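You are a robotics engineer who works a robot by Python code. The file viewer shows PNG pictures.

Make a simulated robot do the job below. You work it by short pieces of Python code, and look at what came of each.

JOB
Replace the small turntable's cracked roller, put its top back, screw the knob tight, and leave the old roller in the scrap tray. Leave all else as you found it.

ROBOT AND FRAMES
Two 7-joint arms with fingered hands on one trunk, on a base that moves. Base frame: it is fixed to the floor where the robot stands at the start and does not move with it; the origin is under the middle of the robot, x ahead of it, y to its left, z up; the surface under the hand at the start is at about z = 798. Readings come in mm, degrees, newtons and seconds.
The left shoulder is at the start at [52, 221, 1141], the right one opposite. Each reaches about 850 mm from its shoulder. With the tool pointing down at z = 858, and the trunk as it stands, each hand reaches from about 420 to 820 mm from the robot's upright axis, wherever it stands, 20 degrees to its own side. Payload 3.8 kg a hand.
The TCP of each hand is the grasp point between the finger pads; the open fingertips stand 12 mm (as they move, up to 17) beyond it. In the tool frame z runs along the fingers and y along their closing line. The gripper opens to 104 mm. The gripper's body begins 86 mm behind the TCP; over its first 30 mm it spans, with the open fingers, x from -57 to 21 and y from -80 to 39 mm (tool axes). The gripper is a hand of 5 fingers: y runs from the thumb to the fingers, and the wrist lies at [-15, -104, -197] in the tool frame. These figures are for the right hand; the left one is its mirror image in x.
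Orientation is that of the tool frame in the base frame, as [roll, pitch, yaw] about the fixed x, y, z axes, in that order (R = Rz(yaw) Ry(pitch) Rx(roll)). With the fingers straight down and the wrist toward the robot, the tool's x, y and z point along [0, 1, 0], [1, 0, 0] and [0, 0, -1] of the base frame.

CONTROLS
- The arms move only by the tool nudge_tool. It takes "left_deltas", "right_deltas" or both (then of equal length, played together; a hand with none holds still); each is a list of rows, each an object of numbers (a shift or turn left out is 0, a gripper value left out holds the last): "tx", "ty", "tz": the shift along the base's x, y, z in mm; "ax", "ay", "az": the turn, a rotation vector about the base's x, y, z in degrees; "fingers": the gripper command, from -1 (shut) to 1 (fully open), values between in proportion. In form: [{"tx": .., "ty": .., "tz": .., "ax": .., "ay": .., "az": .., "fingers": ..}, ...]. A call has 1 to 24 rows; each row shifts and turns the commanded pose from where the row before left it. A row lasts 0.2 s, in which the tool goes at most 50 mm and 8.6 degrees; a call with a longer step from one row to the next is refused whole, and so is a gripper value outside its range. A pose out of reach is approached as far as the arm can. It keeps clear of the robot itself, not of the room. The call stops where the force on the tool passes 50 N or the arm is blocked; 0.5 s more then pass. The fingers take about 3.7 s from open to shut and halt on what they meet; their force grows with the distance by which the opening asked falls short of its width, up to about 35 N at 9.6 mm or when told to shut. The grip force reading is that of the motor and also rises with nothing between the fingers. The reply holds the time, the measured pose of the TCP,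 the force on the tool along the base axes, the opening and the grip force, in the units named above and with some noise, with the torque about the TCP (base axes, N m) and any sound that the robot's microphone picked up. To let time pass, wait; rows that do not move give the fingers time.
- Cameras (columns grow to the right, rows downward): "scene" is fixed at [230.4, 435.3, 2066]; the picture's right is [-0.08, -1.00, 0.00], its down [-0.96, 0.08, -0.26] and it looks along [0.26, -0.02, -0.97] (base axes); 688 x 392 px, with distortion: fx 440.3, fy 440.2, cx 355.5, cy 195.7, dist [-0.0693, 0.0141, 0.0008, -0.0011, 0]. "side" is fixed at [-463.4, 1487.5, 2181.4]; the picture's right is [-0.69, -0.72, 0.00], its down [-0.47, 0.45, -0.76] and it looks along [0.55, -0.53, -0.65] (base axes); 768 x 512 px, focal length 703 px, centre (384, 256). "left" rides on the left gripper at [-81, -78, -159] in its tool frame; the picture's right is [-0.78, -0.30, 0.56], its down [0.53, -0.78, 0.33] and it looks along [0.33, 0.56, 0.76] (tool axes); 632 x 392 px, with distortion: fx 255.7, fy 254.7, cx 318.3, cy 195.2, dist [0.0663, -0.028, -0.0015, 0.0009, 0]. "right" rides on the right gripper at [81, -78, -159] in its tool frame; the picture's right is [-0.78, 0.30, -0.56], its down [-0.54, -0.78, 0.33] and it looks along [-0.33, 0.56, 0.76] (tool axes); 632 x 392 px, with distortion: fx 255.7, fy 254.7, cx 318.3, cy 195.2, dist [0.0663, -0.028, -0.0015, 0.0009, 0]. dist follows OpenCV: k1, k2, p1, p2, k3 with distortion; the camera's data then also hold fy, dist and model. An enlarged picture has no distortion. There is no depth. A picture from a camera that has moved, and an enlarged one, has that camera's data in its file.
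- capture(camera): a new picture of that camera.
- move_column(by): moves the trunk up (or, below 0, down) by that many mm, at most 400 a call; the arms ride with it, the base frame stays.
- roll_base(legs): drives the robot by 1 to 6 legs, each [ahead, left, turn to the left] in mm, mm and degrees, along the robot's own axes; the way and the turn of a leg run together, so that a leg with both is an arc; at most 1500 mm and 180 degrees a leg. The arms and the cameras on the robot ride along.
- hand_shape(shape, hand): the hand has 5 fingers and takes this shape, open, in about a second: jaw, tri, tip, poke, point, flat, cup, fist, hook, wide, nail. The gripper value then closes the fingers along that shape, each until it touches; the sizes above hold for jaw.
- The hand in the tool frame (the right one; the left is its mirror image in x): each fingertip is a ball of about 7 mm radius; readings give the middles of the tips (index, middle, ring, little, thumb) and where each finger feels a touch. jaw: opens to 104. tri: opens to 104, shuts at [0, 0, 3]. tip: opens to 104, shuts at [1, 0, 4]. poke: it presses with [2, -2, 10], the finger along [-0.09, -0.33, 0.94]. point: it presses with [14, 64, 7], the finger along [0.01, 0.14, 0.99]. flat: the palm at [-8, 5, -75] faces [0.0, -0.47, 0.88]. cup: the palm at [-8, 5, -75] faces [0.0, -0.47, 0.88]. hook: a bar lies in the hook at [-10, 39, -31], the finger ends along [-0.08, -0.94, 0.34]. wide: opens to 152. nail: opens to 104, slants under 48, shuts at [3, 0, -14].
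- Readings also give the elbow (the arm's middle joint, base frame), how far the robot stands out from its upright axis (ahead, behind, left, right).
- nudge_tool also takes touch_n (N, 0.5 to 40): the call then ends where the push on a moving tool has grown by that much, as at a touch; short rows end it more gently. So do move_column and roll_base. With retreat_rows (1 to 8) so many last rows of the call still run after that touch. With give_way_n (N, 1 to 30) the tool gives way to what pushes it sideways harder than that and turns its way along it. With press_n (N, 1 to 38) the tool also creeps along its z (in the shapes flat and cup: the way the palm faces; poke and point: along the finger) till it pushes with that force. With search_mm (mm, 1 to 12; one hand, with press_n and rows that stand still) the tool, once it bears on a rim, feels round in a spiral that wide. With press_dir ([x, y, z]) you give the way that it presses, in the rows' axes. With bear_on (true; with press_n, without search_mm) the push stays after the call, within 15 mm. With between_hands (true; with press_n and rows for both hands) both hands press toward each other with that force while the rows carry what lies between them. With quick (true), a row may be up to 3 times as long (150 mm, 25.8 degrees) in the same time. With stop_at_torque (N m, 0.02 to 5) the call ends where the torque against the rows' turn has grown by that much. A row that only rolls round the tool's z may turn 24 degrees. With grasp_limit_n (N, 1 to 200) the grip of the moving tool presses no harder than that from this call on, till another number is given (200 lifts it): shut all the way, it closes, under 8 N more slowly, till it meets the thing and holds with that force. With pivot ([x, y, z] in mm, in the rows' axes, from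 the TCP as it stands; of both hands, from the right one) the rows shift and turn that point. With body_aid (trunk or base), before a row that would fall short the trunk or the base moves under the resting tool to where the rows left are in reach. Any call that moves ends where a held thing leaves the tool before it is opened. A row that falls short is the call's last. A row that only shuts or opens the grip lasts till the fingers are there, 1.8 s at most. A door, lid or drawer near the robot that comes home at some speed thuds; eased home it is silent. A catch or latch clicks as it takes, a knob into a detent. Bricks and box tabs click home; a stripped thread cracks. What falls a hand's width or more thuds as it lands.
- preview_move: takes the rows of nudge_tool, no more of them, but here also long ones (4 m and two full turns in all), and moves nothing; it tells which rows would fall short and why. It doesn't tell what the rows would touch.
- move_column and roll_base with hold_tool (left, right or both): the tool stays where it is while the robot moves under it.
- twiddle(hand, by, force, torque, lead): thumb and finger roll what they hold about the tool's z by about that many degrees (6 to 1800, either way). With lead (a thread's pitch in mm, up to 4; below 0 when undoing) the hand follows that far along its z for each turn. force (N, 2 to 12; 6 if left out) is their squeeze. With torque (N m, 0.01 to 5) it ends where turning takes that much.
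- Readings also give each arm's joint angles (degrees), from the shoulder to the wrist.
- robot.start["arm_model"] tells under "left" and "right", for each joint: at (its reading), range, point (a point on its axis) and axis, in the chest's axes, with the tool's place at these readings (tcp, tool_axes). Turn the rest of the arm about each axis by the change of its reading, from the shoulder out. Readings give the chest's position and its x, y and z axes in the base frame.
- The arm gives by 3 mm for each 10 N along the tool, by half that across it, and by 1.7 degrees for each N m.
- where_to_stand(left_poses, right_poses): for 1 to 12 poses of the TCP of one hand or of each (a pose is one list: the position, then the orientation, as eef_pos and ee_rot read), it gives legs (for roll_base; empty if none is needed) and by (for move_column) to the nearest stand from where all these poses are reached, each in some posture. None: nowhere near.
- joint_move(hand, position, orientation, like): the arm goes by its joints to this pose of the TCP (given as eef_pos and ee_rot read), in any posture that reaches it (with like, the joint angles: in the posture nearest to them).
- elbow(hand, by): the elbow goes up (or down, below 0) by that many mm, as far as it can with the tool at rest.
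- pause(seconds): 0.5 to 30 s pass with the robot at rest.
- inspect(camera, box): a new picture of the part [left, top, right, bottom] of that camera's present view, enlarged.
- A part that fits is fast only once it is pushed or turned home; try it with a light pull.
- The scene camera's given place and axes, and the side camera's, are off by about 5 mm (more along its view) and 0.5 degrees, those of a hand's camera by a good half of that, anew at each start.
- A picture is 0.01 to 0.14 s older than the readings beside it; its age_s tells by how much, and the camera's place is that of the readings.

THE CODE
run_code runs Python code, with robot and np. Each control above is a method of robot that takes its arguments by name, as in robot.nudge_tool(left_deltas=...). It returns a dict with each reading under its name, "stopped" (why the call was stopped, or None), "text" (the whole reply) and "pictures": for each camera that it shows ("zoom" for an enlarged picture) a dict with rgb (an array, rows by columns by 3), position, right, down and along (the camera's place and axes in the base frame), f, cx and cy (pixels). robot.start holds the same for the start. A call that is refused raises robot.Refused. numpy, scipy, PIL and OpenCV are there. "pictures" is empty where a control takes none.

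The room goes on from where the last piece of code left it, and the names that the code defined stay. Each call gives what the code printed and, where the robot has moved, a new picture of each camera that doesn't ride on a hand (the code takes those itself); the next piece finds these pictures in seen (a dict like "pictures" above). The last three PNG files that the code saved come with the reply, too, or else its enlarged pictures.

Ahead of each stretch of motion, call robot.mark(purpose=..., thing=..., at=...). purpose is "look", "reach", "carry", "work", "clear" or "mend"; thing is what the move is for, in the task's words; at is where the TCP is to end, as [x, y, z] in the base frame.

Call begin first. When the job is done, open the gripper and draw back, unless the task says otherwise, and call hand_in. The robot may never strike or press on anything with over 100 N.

Request:
begin()

```text
The code runs in /workdir/runs/start0.
clock: 0.0
left_eef_pos: [527.2, 199.6, 1039.1]
left_ee_rot: [-180.0, 0.0, 89.9]
left_wrist_force: [0.9, -0.1, -0.1]
left_ft_torque: [0.0, -0.02, -0.01]
left_grip_width: 103.9
left_gripper_force: 0.1
left_shape: jaw
left_fingertips: [[-6.4, 57.6, 2.4], [11.1, 59.2, 3.7], [28.9, 60.3, -0.4], [42.2, 57.2, -18.2], [0.5, -59.2, 2.0]]
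left_joint angles: [54.3, 24.8, -15.2, 115.4, 29.0, -114.8, 25.8]
left_elbow: [265.6, 335.3, 974.8]
right_eef_pos: [449.0, -211.9, 1025.4]
right_ee_rot: [-179.9, 0.0, 89.8]
right_wrist_force: [-0.6, -0.2, -0.3]
right_ft_torque: [-0.01, 0.01, -0.01]
right_grip_width: 103.7
right_gripper_force: 0.1
right_shape: jaw
right_fingertips: [[6.2, 57.6, 3.3], [-10.7, 58.8, 4.2], [-27.8, 58.7, 0.2], [-43.2, 57.3, -19.1], [0.7, -59.5, 1.8]]
right_joint angles: [66.0, 64.9, -38.7, 133.0, 62.2, -94.8, 54.6]
right_elbow: [184.1, -480.5, 1086.2]
trunk travel left (down, up): [-220.0, 237.0]
robot x, y, heading: [0.6, -1.8, -0.1]
stands out: [604.0, 316.0, 407.0, 554.0]
chest position: [12.3, 0.9, 1145.7]
chest axes: [[0.9891, 0.0, -0.1474], [0.0, 1.0, 0.0], [0.1474, 0.0, 0.9891]]
at 0 s; pictures: scene, side
```

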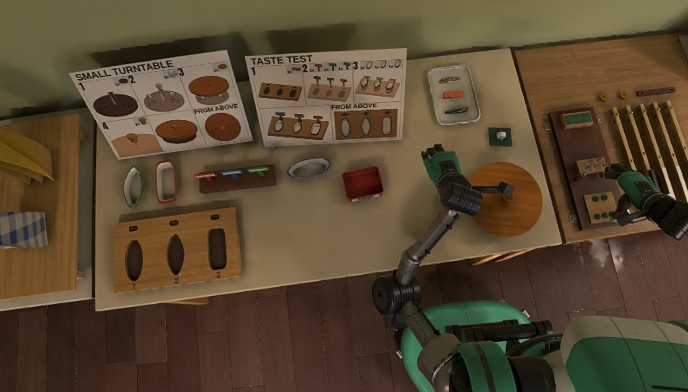

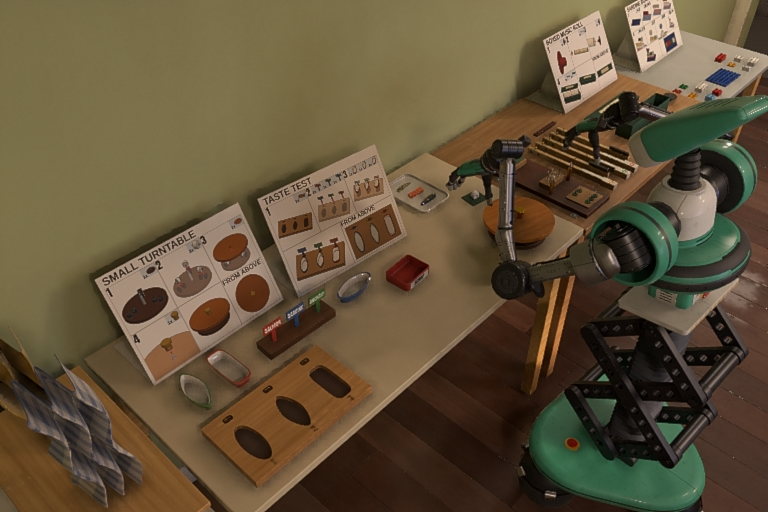

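```python
from PIL import Image
import os
def sv(p,name):
    Image.fromarray(np.asarray(p['rgb']).astype(np.uint8)).save(name)
def zoom(cam,box,name):
    r=robot.inspect(camera=cam,box=box)
    p=r['pictures']['zoom']; sv(p,name); return p
z1=zoom('scene',[65,45,255,165],'a.png')
z2=zoom('scene',[410,50,570,250],'b.png')
z3=zoom('side',[90,195,290,390],'c.png')
print({k:v for k,v in z2.items() if k!='rgb'}, z2['rgb'].shape)
print(robot.start.keys())
print(robot.start['arm_model'])
```

```text
{'position': array([ 230.4,  435.3, 2066. ]), 'right': array([-0.0847, -0.9964,  0.    ]), 'down': array([-0.9626,  0.0818, -0.2584]), 'along': array([ 0.2575, -0.0219, -0.966 ]), 'f': 835.5, 'cx': 83.2, 'cy': 283.7, 'age_s': 0.085} (389, 688, 3)
dict_keys(['stopped', 'text', 'clock', 'left_eef_pos', 'left_ee_rot', 'left_wrist_force', 'left_ft_torque', 'left_grip_width', 'left_gripper_force', 'left_shape', 'left_fingertips', 'left_joint angles', 'left_elbow', 'right_eef_pos', 'right_ee_rot', 'right_wrist_force', 'right_ft_torque', 'right_grip_width', 'right_gripper_force', 'right_shape', 'right_fingertips', 'right_joint angles', 'right_elbow', 'trunk travel left (down, up)', 'robot x, y, heading', 'stands out', 'chest position', 'chest axes', 'pictures', 'arm_model'])
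{'left': {'at': [54.26, 24.79, -15.2, 115.36, 28.99, -114.8, 25.77], 'range': [[-66.0, 170.0], [-23.0, 147.0], [-147.0, 147.0], [2.0, 144.0], [-164.0, 164.0], [-115.0, 115.0], [-172.0, 172.0]], 'point': [[39.7, 152.1, 0.2], [39.7, 221.1, 0.2], [104.3, 257.9, -46.2], [274.2, 336.5, -133.3], [331.0, 303.3, -46.3], [392.1, 215.3, 149.3], [431.3, 215.3, 110.7]], 'axis': [[0.0, -1.0, 0.0], [0.5839, 0.0, 0.8118], [-0.737, -0.4192, 0.5301], [0.1753, -0.8761, -0.4491], [-0.2742, 0.3947, -0.877], [-0.3048, -0.9005, -0.31], [-0.713, 0.0, 0.7012]], 'slides': [False, False, False, False, False, False, False], 'tcp': [524.5, 200.3, -30.4], 'tool_axes': [[0.0, 1.0, 0.0], [0.9891, 0.0, 0.1474], [0.1474, 0.0, -0.9891]]}, 'right': {'at': [65.98, 64.94, -38.71, 132.98, 62.18, -94.76, 54.56], 'range': [[-66.0, 170.0], [-23.0, 147.0], [-147.0, 147.0], [2.0, 144.0], [-164.0, 164.0], [-115.0, 115.0], [-172.0, 172.0]], 'point': [[39.7, -152.1, 0.2], [39.7, -221.1, 0.2], [73.6, -300.4, -14.9], [177.4, -477.8, -35.8], [239.0, -406.9, 19.5], [316.4, -225.9, 124.4], [355.6, -225.9, 85.9]], 'axis': [[0.0, -1.0, 0.0], [-0.4068, 0.0, -0.9135], [0.387, -0.9058, -0.1723], [-0.3913, -0.3305, 0.8589], [0.347, 0.8114, 0.4704], [0.5712, -0.5806, 0.5802], [0.7125, -0.0003, -0.7017]], 'slides': [False, False, False, False, False, False, False], 'tcp': [448.7, -210.9, -55.3], 'tool_axes': [[0.0009, 1.0, 0.0005], [0.9892, -0.001, 0.1467], [0.1467, 0.0004, -0.9892]]}}
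at 0 s; pictures: a.png, b.png, c.png
```

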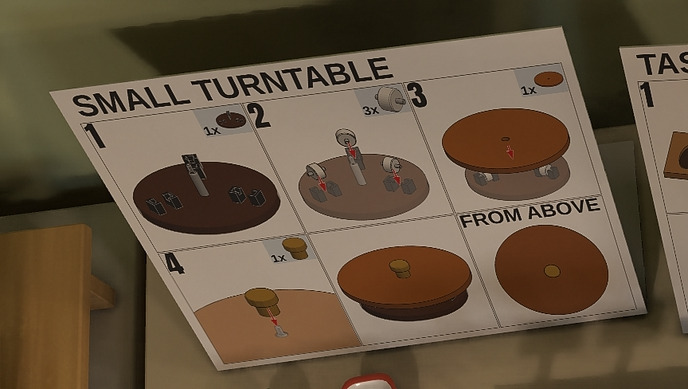

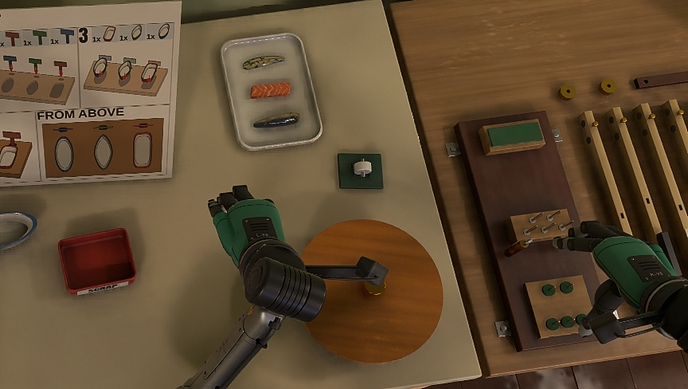

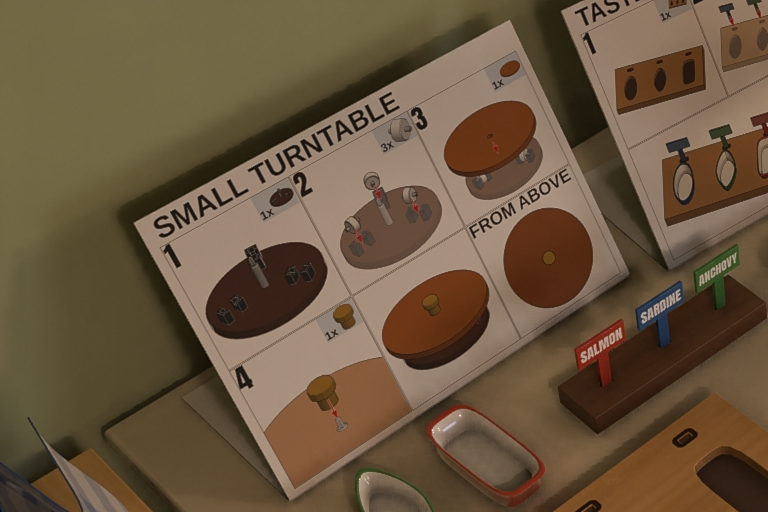

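```python
z1=zoom('scene',[85,60,195,122],'a.png')
z2=zoom('scene',[100,95,210,160],'b.png')
z3=zoom('side',[455,170,575,260],'c.png')
```

```text
at 0 s; pictures: a.png, b.png, c.png
```

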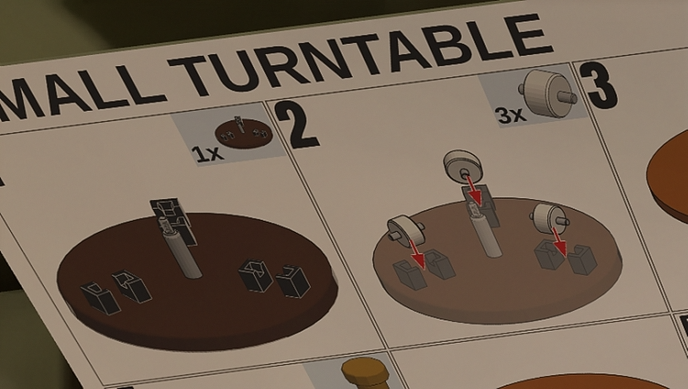

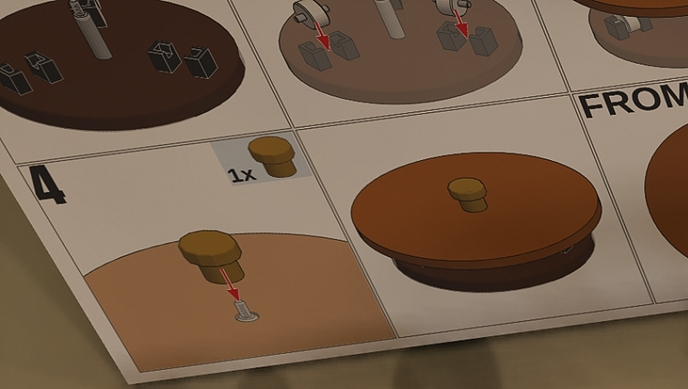

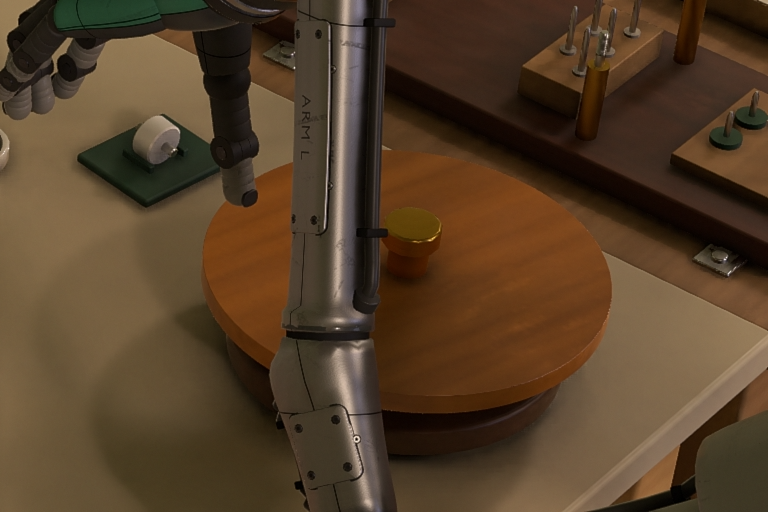

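```python
def cap(cam,name):
    r=robot.capture(camera=cam); p=r['pictures'][cam]; sv(p,name); return p
pl=cap('left','a.png'); pr=cap('right','b.png')
z3=zoom('scene',[470,115,540,155],'c.png')
print({k:v for k,v in pl.items() if k!='rgb'})
```

```text
{'position': array([ 448. ,  119.8, 1199. ]), 'right': array([-0.2967, -0.7762, -0.5563]), 'down': array([-0.7763,  0.5353, -0.3328]), 'along': array([ 0.5561,  0.3331, -0.7614]), 'f': 255.7, 'cx': 318.3, 'cy': 195.2, 'fy': 254.7, 'dist': array([ 0.0663, -0.028 , -0.0015,  0.0009,  0.    ]), 'model': 'radial', 'age_s': 0.032}
at 0 s; pictures: a.png, b.png, c.png
```

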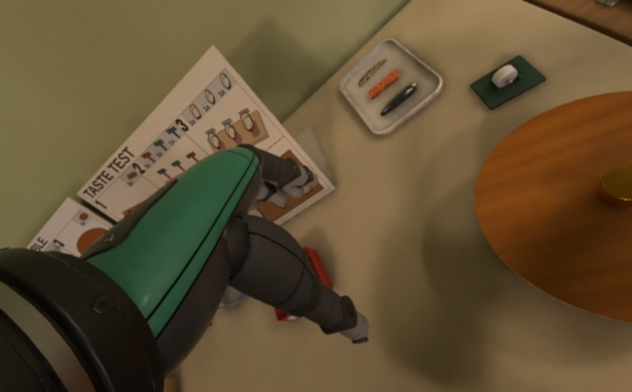

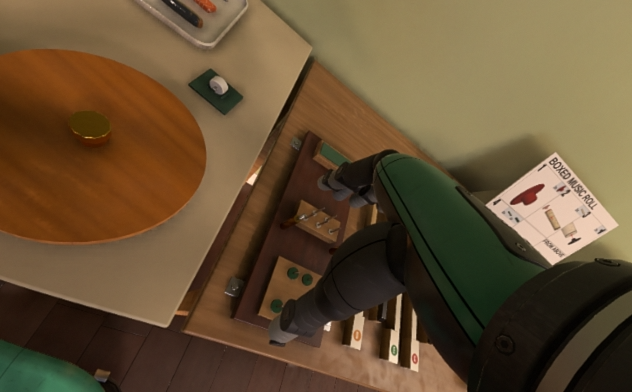

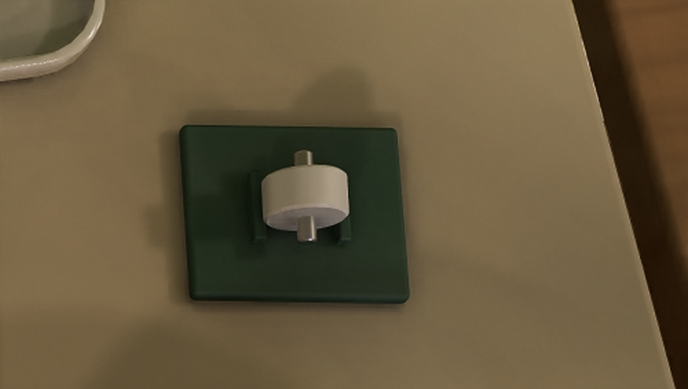

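```python
import cv2
from scipy.spatial.transform import Rotation as Rot
from scipy.optimize import least_squares
np.set_printoptions(precision=2,suppress=True,linewidth=150)
def ray(p,u,v):
    fx=p['f']; fy=p.get('fy',fx)
    if p.get('dist') is not None:
        K=np.array([[fx,0,p['cx']],[0,fy,p['cy']],[0,0,1.]])
        x,y=cv2.undistortPoints(np.array([[[u,v]]],float),K,np.array(p['dist'],float))[0,0]
    else: x=(u-p['cx'])/fx; y=(v-p['cy'])/fy
    d=x*np.array(p['right'])+y*np.array(p['down'])+np.array(p['along'])
    return np.array(p['position'],float), d/np.linalg.norm(d)
def onz(p,u,v,z):
    o,d=ray(p,u,v); return o+d*(z-o[2])/d[2]
def proj(p,X):
    X=np.atleast_2d(np.array(X,float))-p['position']
    c=np.stack([X@p['right'],X@p['down'],X@p['along']],1)
    fx=p['f']; fy=p.get('fy',fx)
    K=np.array([[fx,0,p['cx']],[0,fy,p['cy']],[0,0,1.]])
    d=np.array(p['dist'],float) if p.get('dist') is not None else np.zeros(5)
    return cv2.projectPoints(c,np.zeros(3),np.zeros(3),K,d)[0][:,0]
def tri(obs):
    A=np.zeros((3,3));b=np.zeros(3);L=[]
    for p,u,v in obs:
        o,d=ray(p,u,v);M=np.eye(3)-np.outer(d,d);A+=M;b+=M@o;L.append((o,M))
    X=np.linalg.solve(A,b); return X,[round(float(np.linalg.norm(M@(X-o))),1) for o,M in L]
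ZR=zoom('right',[0,30,260,260],'a.png')
ZL=zoom('left',[440,40,632,330],'b.png')
ZS=zoom('scene',[455,150,555,245],'c.png')
for p in (ZR,ZL,ZS): print({k:v for k,v in p.items() if k!='rgb'},p['rgb'].shape)
```

```text
{'position': array([ 370.4, -129.7, 1185.2]), 'right': array([ 0.3 , -0.78,  0.56]), 'down': array([-0.78, -0.53, -0.33]), 'along': array([ 0.55, -0.33, -0.76]), 'f': 440.0, 'cx': 555.6, 'cy': 277.9, 'age_s': 0.03} (389, 632, 3)
{'position': array([ 448. ,  119.8, 1199. ]), 'right': array([-0.3 , -0.78, -0.56]), 'down': array([-0.78,  0.54, -0.33]), 'along': array([ 0.56,  0.33, -0.76]), 'f': 351.6, 'cx': 187.9, 'cy': 207.5, 'age_s': 0.032} (389, 632, 3)
{'position': array([ 230.4,  435.3, 2066. ]), 'right': array([-0.08, -1.  ,  0.  ]), 'down': array([-0.96,  0.08, -0.26]), 'along': array([ 0.26, -0.02, -0.97]), 'f': 1773.7, 'cx': -266.1, 'cy': 187.2, 'age_s': 0.085} (389, 688, 3)
at 0 s; pictures: a.png, b.png, c.png
```

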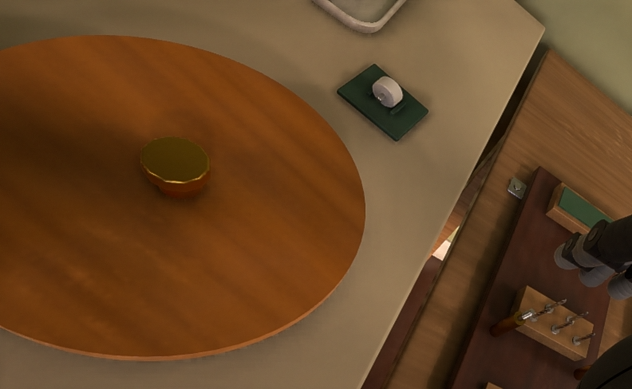

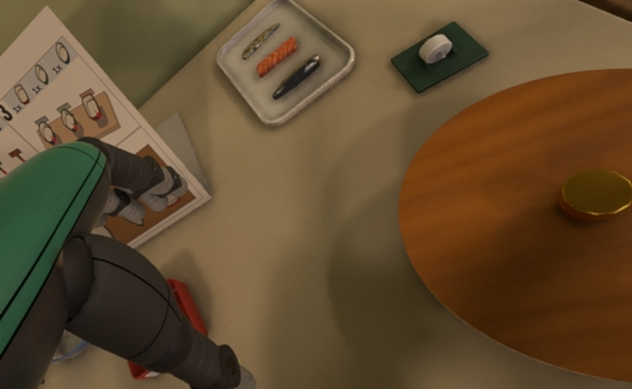

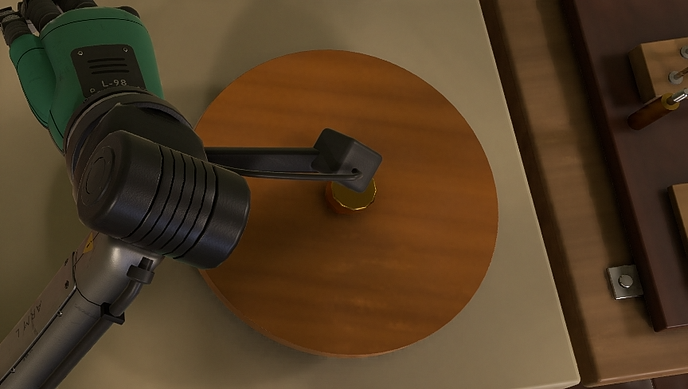

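```python
KR=zoom('right',[55,95,125,155],'a.png')
KL=zoom('left',[582,155,632,220],'b.png')
KS=zoom('side',[478,185,562,252],'c.png')
for p in (KR,KL,KS): print({k:v for k,v in p.items() if k!='rgb'},p['rgb'].shape)
```

```text
{'position': array([ 370.4, -129.7, 1185.2]), 'right': array([ 0.3 , -0.78,  0.56]), 'down': array([-0.78, -0.53, -0.33]), 'along': array([ 0.55, -0.33, -0.76]), 'f': 1698.3, 'cx': 1782.6, 'cy': 645.5, 'age_s': 0.03} (389, 632, 3)
{'position': array([ 448. ,  119.8, 1199. ]), 'right': array([-0.3 , -0.78, -0.56]), 'down': array([-0.78,  0.54, -0.33]), 'along': array([ 0.56,  0.33, -0.76]), 'f': 1583.8, 'cx': -1368.2, 'cy': 237.8, 'age_s': 0.032} (389, 632, 3)
{'position': array([-463.4, 1487.5, 2181.4]), 'right': array([-0.69, -0.72,  0.  ]), 'down': array([-0.47,  0.45, -0.76]), 'along': array([ 0.55, -0.53, -0.65]), 'f': 5374.9, 'cx': -655.3, 'cy': 542.6, 'age_s': 0.098} (512, 768, 3)
at 0 s; pictures: a.png, b.png, c.png
```

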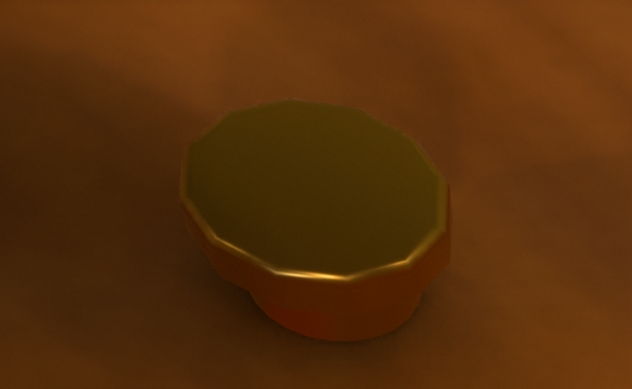

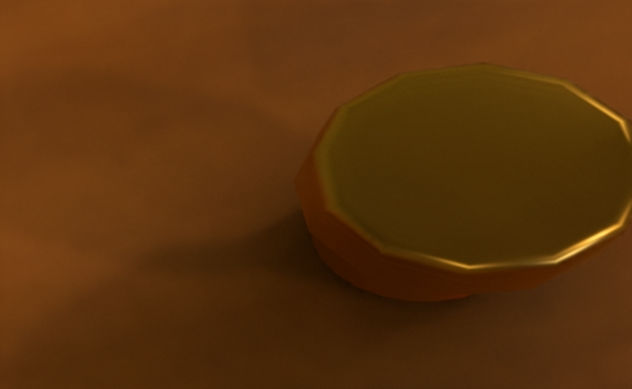

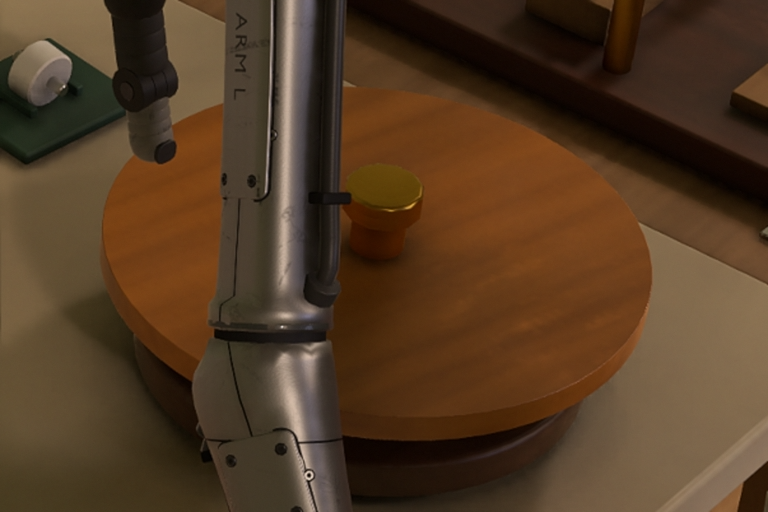

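```python
obs=[(KR,315,189),(KL,478,166),(KS,384,187),(ZS,354,188)]
print(tri(obs)); print(tri(obs[:2])); print(tri(obs[2:]))
K,_=tri(obs[:2])
for p,pts in ((KR,[(183,190),(447,195),(293,99),(345,280)]),(KL,[(313,152),(482,62),(472,269)]),(KS,[(346,186),(423,188)])):
    print([ (onz(p,u,v,K[2])) for u,v in pts])
# top edge
def circ(P):
    P=np.array(P);A=np.c_[2*P[:,:2],np.ones(len(P))];s=np.linalg.lstsq(A,(P[:,:2]**2).sum(1),rcond=None)[0]
    r=np.sqrt(s[2]+s[0]**2+s[1]**2);return s[:2],r,np.std(np.linalg.norm(P[:,:2]-s[:2],axis=1))
E={'R':(ZR,[(0,52),(100,35),(200,50),(300,98),(350,152),(365,210),(345,275),(280,329),(200,353),(120,357),(50,346),(0,327)]),
'L':(ZL,[(630,68),(550,76),(480,98),(425,143),(399,205),(420,275),(480,329),(560,365),(630,380)]),
'S':(ZS,[(325,49),(250,69),(205,113),(400,66),(460,115),(498,205),(480,285),(420,338),(350,353),(280,338),(225,297)]),
'D':(KS,[(103,232),(130,160),(200,112),(380,89),(500,113),(600,171),(652,265),(620,345),(540,398),(420,417),(345,411),(150,325)])}
for z in (850,860,870,880,890):
    print(z,[(k,)+circ([onz(p,u,v,z) for u,v in pts]) for k,(p,pts) in E.items()])
# spare roller, cradle
print('roller',tri([(ZR,388,91),(ZL,436,48)]),tri([(z3,305,196),(KS,40,73)]))
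print('cradle corners',tri([(ZR,337,92),(ZL,418,92)]),tri([(ZR,375,64),(ZL,390,59)]),tri([(ZR,428,110),(ZL,454,21)]),tri([(ZR,396,139),(ZL,489,53)]))
print([onz(z3,u,v,802) for u,v in [(181,126),(397,128),(409,298),(190,297)]])
sc=robot.start['pictures']['scene']; sd=robot.start['pictures']['side']
print('table',[onz(sc,u,v,798) for u,v in [(511,48),(561,242),(97,309)]])
print('scrap',[onz(sc,u,v,825) for u,v in [(343,172),(378,165),(384,191),(347,198)]])
print('fish tray',[onz(sc,u,v,810) for u,v in [(427,69),(468,64),(482,120),(437,127)]])
print('sheet',[onz(sc,u,v,798) for u,v in [(403,141),(265,148),(332,163)]])
```

```text
(array([502.42,  -9.69, 897.03]), [4.6, 1.3, 3.0, 4.0])
(array([499.88,  -9.28, 895.37]), [1.6, 1.6])
(array([507.25, -13.48, 893.45]), [1.0, 1.0])
[array([487.9 ,   1.16, 895.37]), array([508.32, -20.68, 895.37]), array([508.86,   1.81, 895.37]), array([488.23, -20.4 , 895.37])]
[array([512.47,   1.47, 895.37]), array([513.32, -20.07, 895.37]), array([490.09,  -0.04, 895.37])]
[array([517.52,  -0.19, 895.37]), array([495.39, -21.5 , 895.37])]
850 [('R', array([504.95,  -3.1 ]), np.float64(113.41473444371843), np.float64(0.44028541505966956)), ('L', array([505.35, -16.77]), np.float64(113.73552271784932), np.float64(0.62069185178155)), ('S', array([510.18, -19.11]), np.float64(111.45792980807339), np.float64(0.5463928885028725)), ('D', array([518.18, -29.79]), np.float64(111.6308210173572), np.float64(0.8339409016123609))]
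860 [('R', array([500.93,  -6.88]), np.float64(110.03123997940749), np.float64(0.4271504086438098)), ('L', array([503.71, -12.85]), np.float64(110.47662521877216), np.float64(0.6029069849683327)), ('S', array([507.88, -15.38]), np.float64(110.54133499057359), np.float64(0.5418995259329665)), ('D', array([510.8 , -18.39]), np.float64(110.79237411171516), np.float64(0.8276772625736514))]
870 [('R', array([496.92, -10.66]), np.float64(106.6477455150966), np.float64(0.41401540222795263)), ('L', array([502.06,  -8.94]), np.float64(107.21772771969141), np.float64(0.5851221181551005)), ('S', array([505.58, -11.64]), np.float64(109.6247401730719), np.float64(0.5374061633630158)), ('D', array([503.43,  -7.  ]), np.float64(109.95392720607128), np.float64(0.8214136235349896))]
880 [('R', array([492.91, -14.43]), np.float64(103.26425105078428), np.float64(0.4008803958120873)), ('L', array([500.42,  -5.03]), np.float64(103.95883021995088), np.float64(0.5673372513410051)), ('S', array([503.28,  -7.9 ]), np.float64(108.70814535557108), np.float64(0.5329128007931228)), ('D', array([496.06,   4.4 ]), np.float64(109.1154803004289), np.float64(0.8151499844962934))]
890 [('R', array([488.89, -18.21]), np.float64(99.88075658647249), np.float64(0.38774538939623043)), ('L', array([498.78,  -1.11]), np.float64(100.69993272096188), np.float64(0.5495523845278224)), ('S', array([500.98,  -4.16]), np.float64(107.7915505380709), np.float64(0.5284194382231895)), ('D', array([488.69,  15.79]), np.float64(108.27703339478613), np.float64(0.8088863454575894))]
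roller (array([705.26, -49.  , 826.81]), [1.8, 1.8]) (array([717.2 , -54.99, 821.22]), [0.6, 0.6])
cradle corners (array([682.26, -13.83, 808.69]), [2.4, 2.4]) (array([740.61, -19.51, 809.96]), [2.0, 2.0]) (array([731.32, -85.89, 812.5 ]), [1.9, 1.9]) (array([673.6 , -79.85, 812.46]), [1.9, 1.9])
[array([752.02, -26.57, 802.  ]), array([745.32, -97.01, 802.  ]), array([686.15, -90.39, 802.  ]), array([692.51, -19.71, 802.  ])]
table [array([1033.6 , -154.58,  798.  ]), array([ 376.55, -185.28,  798.  ]), array([ 297.32, 1170.38,  798.  ])]
scrap [array([636.75, 437.89, 825.  ]), array([649.79, 332.44, 825.  ]), array([568.34, 322.82, 825.  ]), array([556.39, 432.43, 825.  ])]
fish tray [array([967.81, 140.76, 810.  ]), array([976.17,   4.56, 810.  ]), array([775.82,  -7.83, 810.  ]), array([763.39, 136.59, 810.  ])]
sheet [array([730.44, 245.39, 798.  ]), array([743.71, 671.42, 798.  ]), array([677.15, 469.08, 798.  ])]
at 0 s; pictures: none, as the robot has not moved
```

```python
def big(p,box,s,name):
    im=Image.fromarray(p['rgb']).crop(box); im=im.resize((im.width*s,im.height*s),Image.BICUBIC)
    a=np.asarray(im).astype(float)/255; Image.fromarray((a**0.7*255).astype(np.uint8)).save(name)
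q=zoom('scene',[85,60,195,122],'t.png'); big(q,(50,50,630,360),2,'a.png')
q=zoom('side',[110,245,238,330],'t.png'); big(q,(40,0,700,500),2,'b.png')
os.remove('t.png')
SC=zoom('side',[370,240,450,305],'c.png')
```

```text
at 0 s; pictures: a.png, b.png, c.png
```

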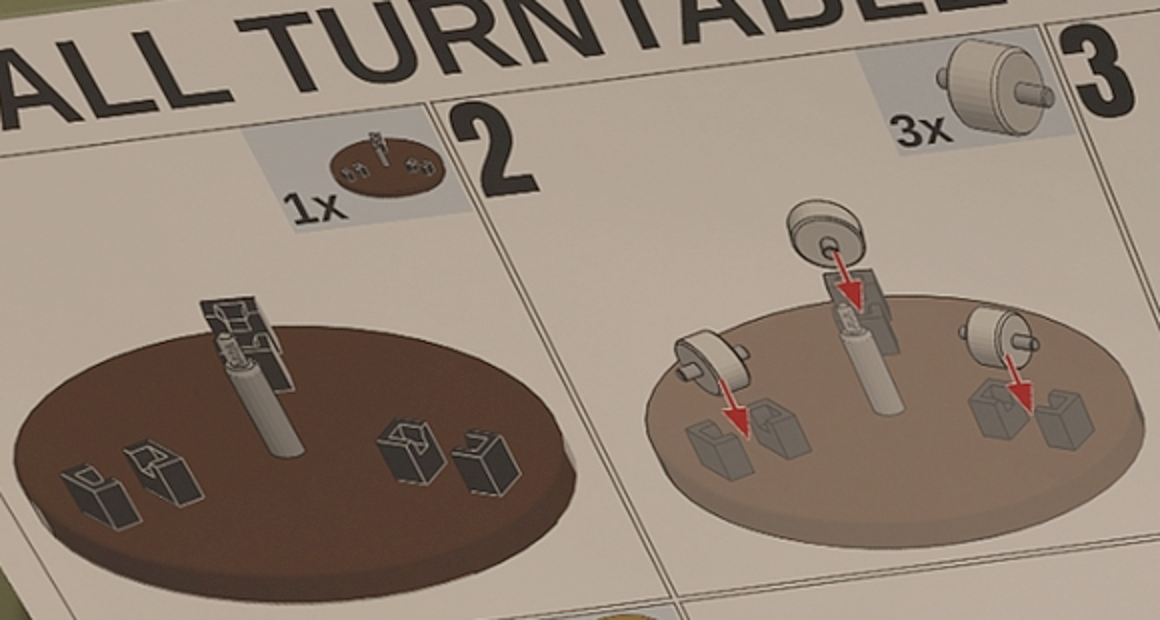

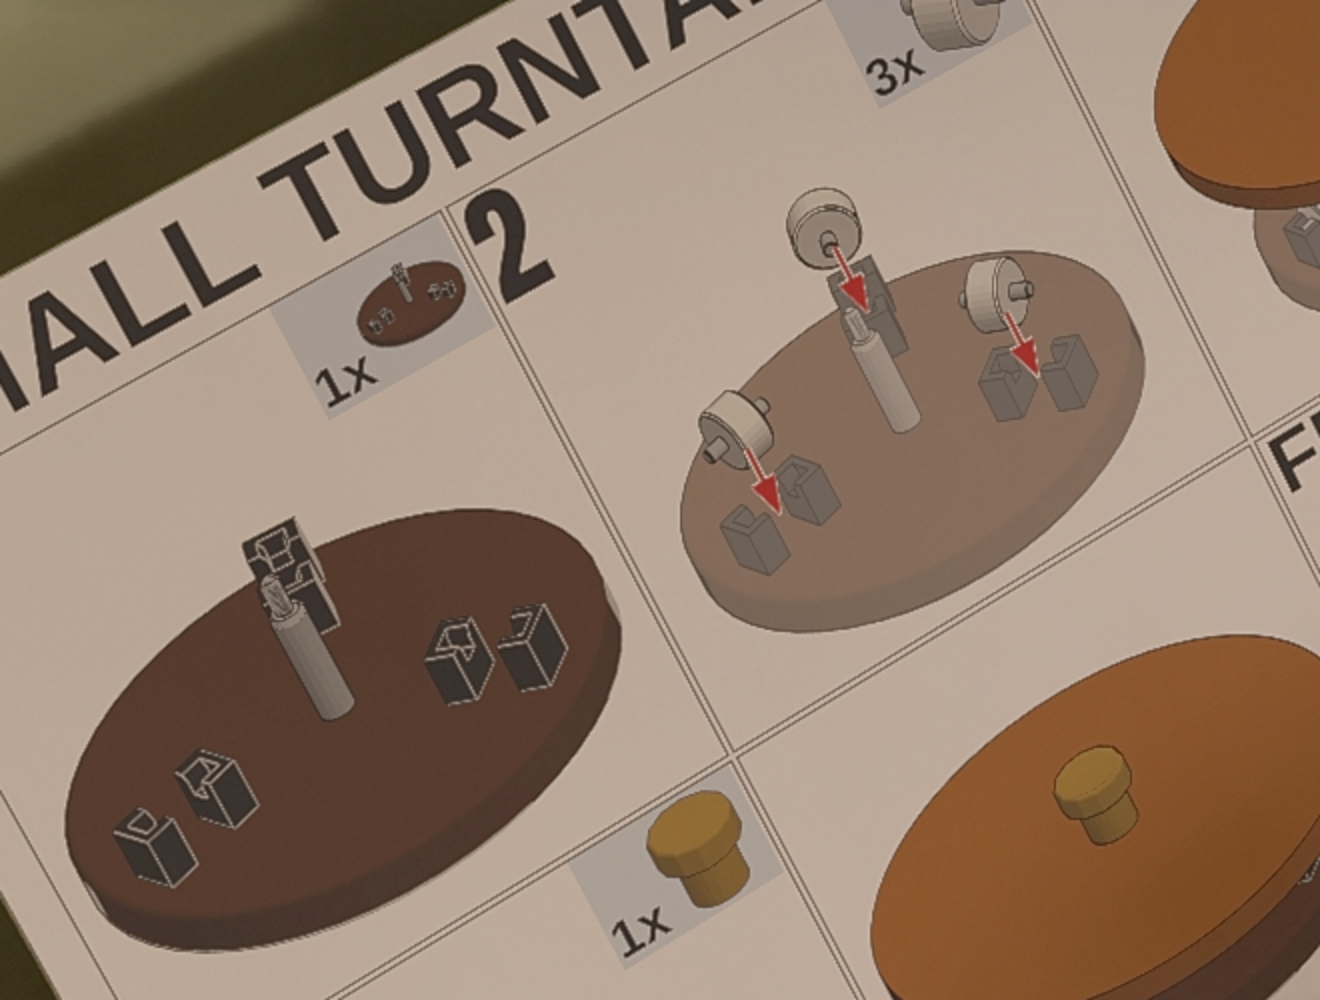

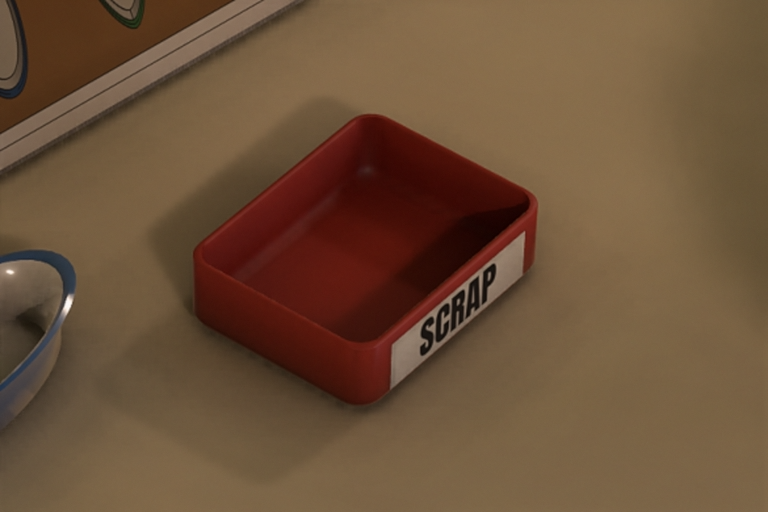

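```python
CS=z3
CR=zoom('right',[180,60,255,120],'a.png')
CL=zoom('left',[462,50,555,115],'b.png')
CD=zoom('side',[440,160,530,235],'c.png')
```

```text
at 0 s; pictures: a.png, b.png, c.png
```

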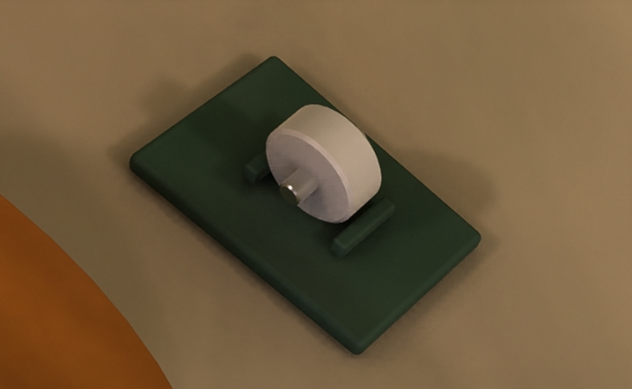

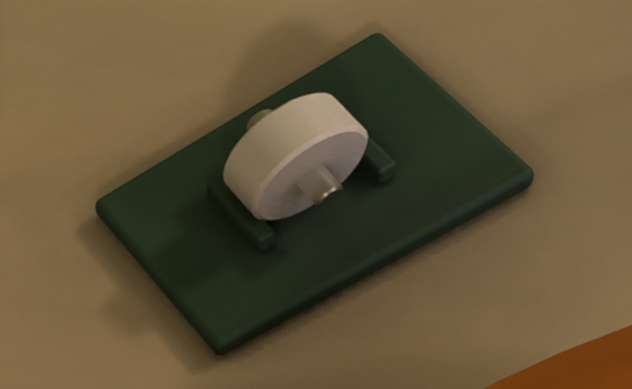

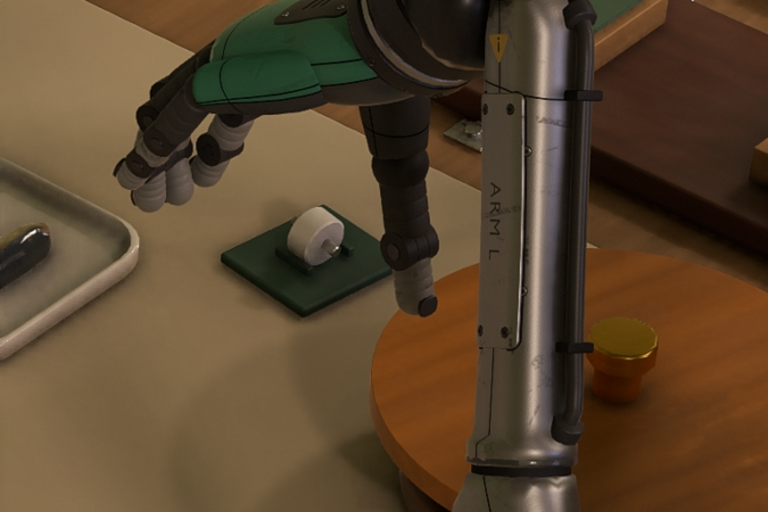

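```python
FS=zoom('scene',[415,42,525,132],'a.png')
FL=zoom('left',[335,35,450,138],'b.png')
FD=zoom('side',[375,145,470,225],'c.png')
```

```text
at 0 s; pictures: a.png, b.png, c.png
```

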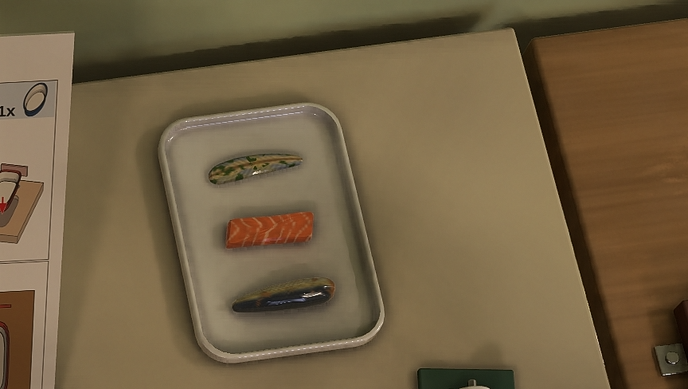

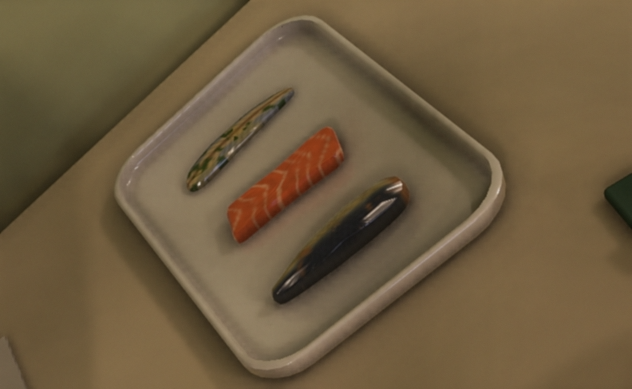

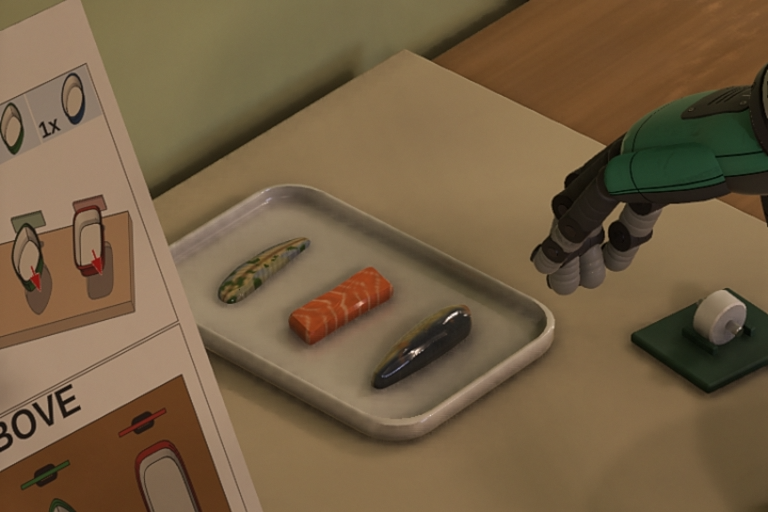

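```python
NS=zoom('scene',[540,150,640,250],'a.png')
NR=zoom('right',[150,200,350,335],'b.png')
ND=zoom('side',[505,150,625,240],'c.png')
```

```text
at 0 s; pictures: a.png, b.png, c.png
```

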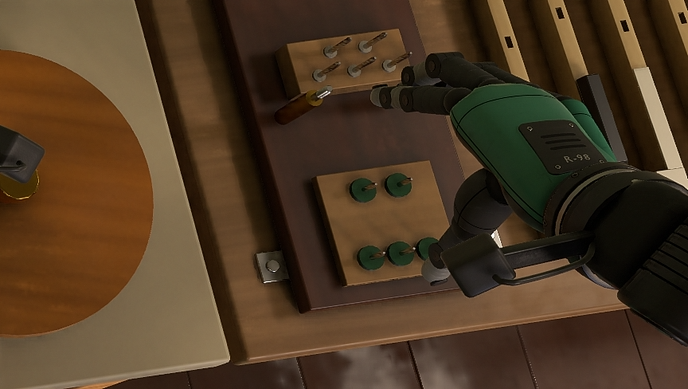

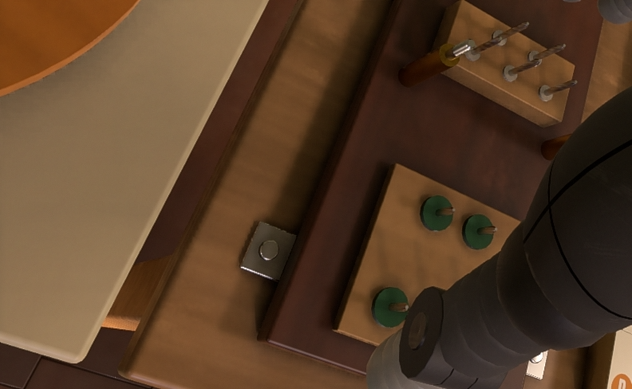

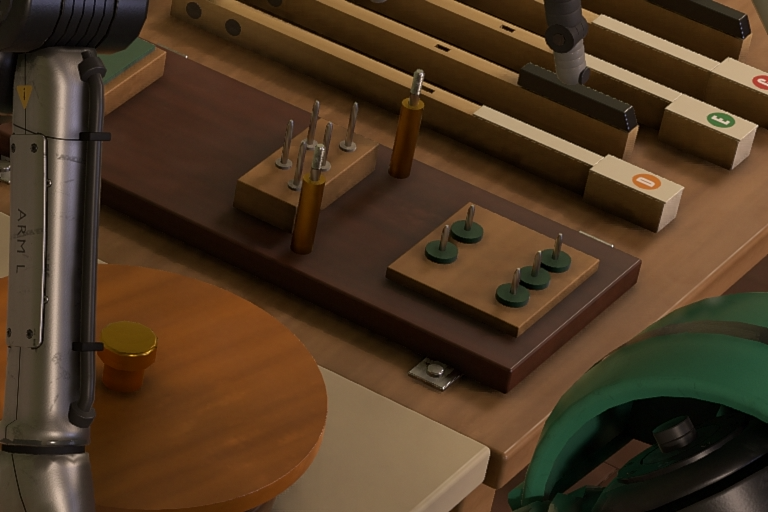

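```python
for n,ps in dict(left=[pl,ZL,KL,CL,FL],right=[pr,ZR,KR,CR,NR],scene=[sc,ZS,CS,FS,NS],side=[sd,KS,CD,FD,ND,SC]).items():
    for p in ps: p['cam']=n
def zoom(cam,box,name=None):
    r=robot.inspect(camera=cam,box=[int(round(b)) for b in box]); p=r['pictures']['zoom']; p['cam']=cam
    if name: sv(p,name)
    return p
def cap(cam,name=None):
    r=robot.capture(camera=cam); p=r['pictures'][cam]; p['cam']=cam
    if name: sv(p,name)
    return p
CAMS=['left','right','scene','side']
CAL={c:np.zeros(6) for c in CAMS}
def fix(p,cal=None):
    e=(cal or CAL)[p['cam']]
    R=np.stack([p['right'],p['down'],p['along']],1); R2=R@Rot.from_rotvec(np.radians(e[3:])).as_matrix()
    q=dict(p); q['position']=p['position']+R@e[:3]; q['right'],q['down'],q['along']=R2.T; return q
PTS={
'knob':[(KR,315,189),(KL,478,166),(KS,384,187),(ZS,353,186)],
'cNL':[(CR,128,160),(CL,219,351),(CS,190,297),(CD,302,309)],
'cFL':[(CR,274,54),(CL,94,204),(CS,180,125),(CD,220,254)],
'cFR':[(CR,483,235),(CL,380,31),(CS,398,127),(CD,323,204)],
'cNR':[(CR,357,348),(CL,536,173),(CS,411,298)],
'axle':[(CR,288,195),(CL,328,191),(CS,306.5,238),(CD,338,251)],
'salmon':[(FS,270,228),(FL,286,182),(FD,342,299)],
'tFR':[(FS,514,28),(FD,407,50),(ZR,546,28)],
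'tNR':[(NS,229,361),(NR,80,362),(ND,490,449)],
'bolt':[(NS,273,265),(NR,269,250),(ND,436,368)],
'blk1':[(NS,316,176),(NR,396,164),(ND,387,268)],
'blk2':[(NS,347,283),(NR,336,331),(ND,519,330)],
'g1':[(NS,363,189),(NR,437,213),(ND,441,251)],
'g2':[(NS,398,184),(NR,479,231),(ND,466,231)],
}
ZC={'tFR':798,'tNR':798}
KNOWN=[] # (pic,u,v,X,sigma)
def Rm(r,h): return Rot.from_euler('xyz',r[h+'_ee_rot'],degrees=True).as_matrix()
def tips(r,h): return np.array(r[h+'_eef_pos'])+np.array(r[h+'_fingertips'])@Rm(r,h).T
tl=tips(robot.start,'left'); tr=tips(robot.start,'right')
print(proj(CD,tl),proj(NS,tr),proj(ND,tr),proj(NR,tr),proj(ZR,tr),proj(ZL,tl))
def BA(verbose=True):
    names=list(PTS)
    x0=np.concatenate([np.concatenate([CAL[c] for c in CAMS])]+[tri([(fix(p),u,v) for p,u,v in PTS[n]])[0] for n in names])
    def res(x,pr_=False):
        cal={c:x[6*i:6*i+6] for i,c in enumerate(CAMS)};out=[]
        for c in CAMS:
            s=np.array([2,2,3,.2,.2,.2]) if c in('left','right') else np.array([4,4,7,.35,.35,.35])
            out+=list(cal[c]/s)
        for i,n in enumerate(names):
            X=x[24+3*i:27+3*i];ee=[]
            for p,u,v in PTS[n]:
                o,d=ray(fix(p,cal),u,v);e=np.cross(X-o,d);out+=list(e/0.5);ee.append(np.linalg.norm(e))
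            if n in ZC: out.append((X[2]-ZC[n])/1.5)
            if pr_: print(n,X,np.array(ee))
        for p,u,v,X,s in KNOWN:
            o,d=ray(fix(p,cal),u,v);e=np.cross(X-o,d);out+=list(e/s)
            if pr_: print('known',p['cam'],np.linalg.norm(e))
        return np.array(out)
    s=least_squares(res,x0,loss='soft_l1',f_scale=2)
    for i,c in enumerate(CAMS): CAL[c]=s.x[6*i:6*i+6]
    if verbose: res(s.x,True); print(CAL)
    C=np.linalg.inv(s.jac.T@s.jac); print('sd knob',np.sqrt(np.diag(C))[24:27])
    return {n:s.x[24+3*i:27+3*i] for i,n in enumerate(names)}
W=BA()
print(proj(fix(CD),tl),proj(fix(NS),tr),proj(fix(ND),tr),proj(fix(NR),tr),proj(fix(ZR),tr),proj(fix(ZL),tl))
```

```text
[[211.37 184.87]
 [180.05 202.46]
 [149.69 210.24]
 [135.97 190.48]
 [417.05 311.42]] [[372.19 104.4 ]
 [396.26 101.1 ]
 [425.28  97.38]
 [466.37  88.43]
 [423.49 277.04]] [[380.87   3.37]
 [397.11  -7.38]
 [416.91 -24.98]
 [441.62 -64.73]
 [571.41  82.68]] [[539.16 -50.99]
 [579.95 -22.81]
 [628.31   2.42]
 [707.76  12.83]
 [412.97 367.01]] [[572.56 256.16]
 [596.6  272.77]
 [625.11 287.64]
 [671.94 293.77]
 [498.17 502.56]] [[176.61 187.2 ]
 [156.75 200.82]
 [132.64 211.8 ]
 [ 99.71 217.63]
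 [235.29 385.06]]
knob [502.03  -8.5  890.4 ] [0.21 0.61 0.37 0.81]
cNL [685.16 -12.88 804.59] [0.54 0.21 0.65 1.31]
cFL [744.33 -19.03 804.69] [0.43 0.17 0.35 0.11]
cFR [737.34 -88.41 804.79] [0.34 0.11 0.76 0.47]
cNR [677.53 -81.75 805.83] [0.57 0.37 0.68]
axle [696.16 -48.08 817.67] [0.64 1.29 0.43 0.98]
salmon [863.17  74.29 810.56] [0.57 0.62 0.63]
tFR [1023.4  -142.27  798.07] [0.13 0.51 0.47]
tNR [ 367.7  -179.59  797.91] [0.85 0.56 0.28]
bolt [ 439.71 -234.4   786.75] [0.18 0.2  0.27]
blk1 [ 504.   -273.07  804.81] [0.27 0.07 0.31]
blk2 [ 417.08 -278.55  803.78] [1.04 0.59 0.41]
g1 [ 489.44 -304.86  809.  ] [0.07 0.09 0.07]
g2 [ 491.4  -333.26  808.63] [0.23 0.22 0.07]
{'left': array([-0.74,  1.54,  1.4 ,  0.  , -0.08,  0.18]), 'right': array([ 3.5 , -1.2 ,  0.01, -0.24, -0.13,  0.01]), 'scene': array([ 1.89,  3.86,  4.23, -0.09, -0.23,  0.05]), 'side': array([ 0.04,  3.66,  1.63, -0.11,  0.06, -0.07])}
sd knob [1.9  1.95 1.23]
[[207.75 167.35]
 [176.37 184.89]
 [145.98 192.58]
 [132.28 172.68]
 [413.4  293.98]] [[381.73  94.71]
 [406.    91.37]
 [435.28  87.57]
 [476.75  78.41]
 [433.5  268.22]] [[378.54 -10.  ]
 [394.8  -20.7 ]
 [414.64 -38.27]
 [439.44 -78.05]
 [569.05  69.45]] [[529.3  -50.15]
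 [570.45 -22.09]
 [618.95   3.09]
 [697.95  13.67]
 [398.81 368.53]] [[566.74 256.65]
 [591.   273.19]
 [619.59 288.03]
 [666.16 294.27]
 [489.82 503.46]] [[178.12 184.69]
 [158.15 198.54]
 [133.93 209.71]
 [100.86 215.57]
 [238.39 383.12]]
at 0 s; pictures: none, as the robot has not moved
```

```python
KNOWN+= [(CD,415,297,tl[4],0.9),(CD,148,195,tl[2],0.9),(CD,178,188,tl[1],0.9),(NS,380,96,tr[0],0.9),(NS,433,270,tr[4],0.9),(ND,570,71,tr[4],0.9),(ZR,568,256,tr[0],0.9),(ZR,592,273,tr[1],0.9),(ZL,178,186,tl[0],1.2)]
W=BA()
for z in (858,860,862,864,866):
    print(z,[(k,c[0],round(float(c[1]),1)) for k,(p,pts) in E.items() for c in [circ([onz(fix(p),u,v,z) for u,v in pts])]])
def ring(c,r,z,n=72):
    a=np.linspace(0,2*np.pi,n); return np.c_[c[0]+r*np.cos(a),c[1]+r*np.sin(a),np.full(n,z)]
def over(p,curves,name,s=2,box=None,g=0.7):
    a=(np.asarray(p['rgb']).astype(float)/255)**g*255
    a=cv2.resize(a.astype(np.uint8),None,fx=s,fy=s,interpolation=cv2.INTER_CUBIC)
    cols=[(0,255,0),(0,255,255),(255,0,255),(255,255,0),(80,80,255),(255,255,255)]
    for i,c in enumerate(curves):
        for u,v in (proj(fix(p),c)+0.5)*s-0.5:
            if abs(u)<1e4 and abs(v)<1e4: cv2.circle(a,(int(round(u)),int(round(v))),1,cols[i%6],-1)
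    if box: a=a[box[1]*s:box[3]*s,box[0]*s:box[2]*s]
    Image.fromarray(a).save(name)
C=W['knob'][:2]
over(KS,[ring(C,110,863),ring(C,110,851),ring(C,100,798),ring(C,100,812),ring(C,15.5,890,24),ring(C,15.5,880,24),ring(C,10.5,864,24)],'a.png')
over(KR,[ring(C,15.5,890,48),ring(C,15.5,880,48),ring(C,10.5,864,48)],'b.png')
```

```text
knob [502.95  -8.84 890.53] [0.19 0.62 0.25 0.84]
cNL [686.27 -13.29 804.62] [0.6  0.22 0.64 1.43]
cFL [745.5  -19.47 804.74] [0.37 0.16 0.35 0.06]
cFR [738.44 -88.85 804.86] [0.28 0.09 0.76 0.47]
cNR [678.57 -82.17 805.86] [0.64 0.37 0.68]
axle [697.23 -48.5  817.76] [0.76 1.28 0.45 0.9 ]
salmon [864.49  73.84 810.72] [0.53 0.64 0.65]
tFR [1024.7  -142.94  798.18] [0.12 0.6  0.66]
tNR [ 368.56 -179.62  798.11] [0.9  0.64 0.31]
bolt [ 440.46 -234.36  787.08] [0.17 0.24 0.3 ]
blk1 [ 504.67 -273.05  805.16] [0.27 0.13 0.34]
blk2 [ 417.78 -278.4   804.17] [1.04 0.6  0.46]
g1 [ 490.07 -304.75  809.39] [0.14 0.15 0.08]
g2 [ 492.   -333.1   809.04] [0.18 0.15 0.07]
known side 0.3540776537000654
known side 0.26245026208210814
known side 0.4071789030968443
known scene 0.603892410340184
known scene 0.40078065929810425
known side 0.2937966244780928
known right 0.8875921127540396
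known right 0.6393319109900414
known left 0.10800634378486744
{'left': array([-0.68,  0.85,  1.64,  0.05, -0.1 ,  0.17]), 'right': array([ 3.29, -1.24,  0.68, -0.2 , -0.06,  0.08]), 'scene': array([ 3.44,  3.01,  3.28, -0.06, -0.3 ,  0.1 ]), 'side': array([-0.97,  1.57,  1.24, -0.14,  0.06, -0.04])}
sd knob [0.69 0.74 0.92]
858 [('R', array([504.01,  -7.87]), 111.1), ('L', array([504.2 , -10.58]), 110.6), ('S', array([503.56, -10.21]), 110.0), ('D', array([504.84, -12.91]), 110.3)]
860 [('R', array([503.21,  -8.63]), 110.4), ('L', array([503.87,  -9.81]), 109.9), ('S', array([503.1 ,  -9.47]), 109.8), ('D', array([503.37, -10.63]), 110.2)]
862 [('R', array([502.41,  -9.38]), 109.8), ('L', array([503.54,  -9.03]), 109.3), ('S', array([502.65,  -8.74]), 109.7), ('D', array([501.91,  -8.36]), 110.0)]
864 [('R', array([501.62, -10.14]), 109.1), ('L', array([503.21,  -8.25]), 108.6), ('S', array([502.19,  -8.01]), 109.5), ('D', array([500.45,  -6.09]), 109.8)]
866 [('R', array([500.82, -10.89]), 108.4), ('L', array([502.89,  -7.48]), 108.0), ('S', array([501.73,  -7.27]), 109.3), ('D', array([498.98,  -3.82]), 109.7)]
at 0 s; pictures: a.png, b.png
```

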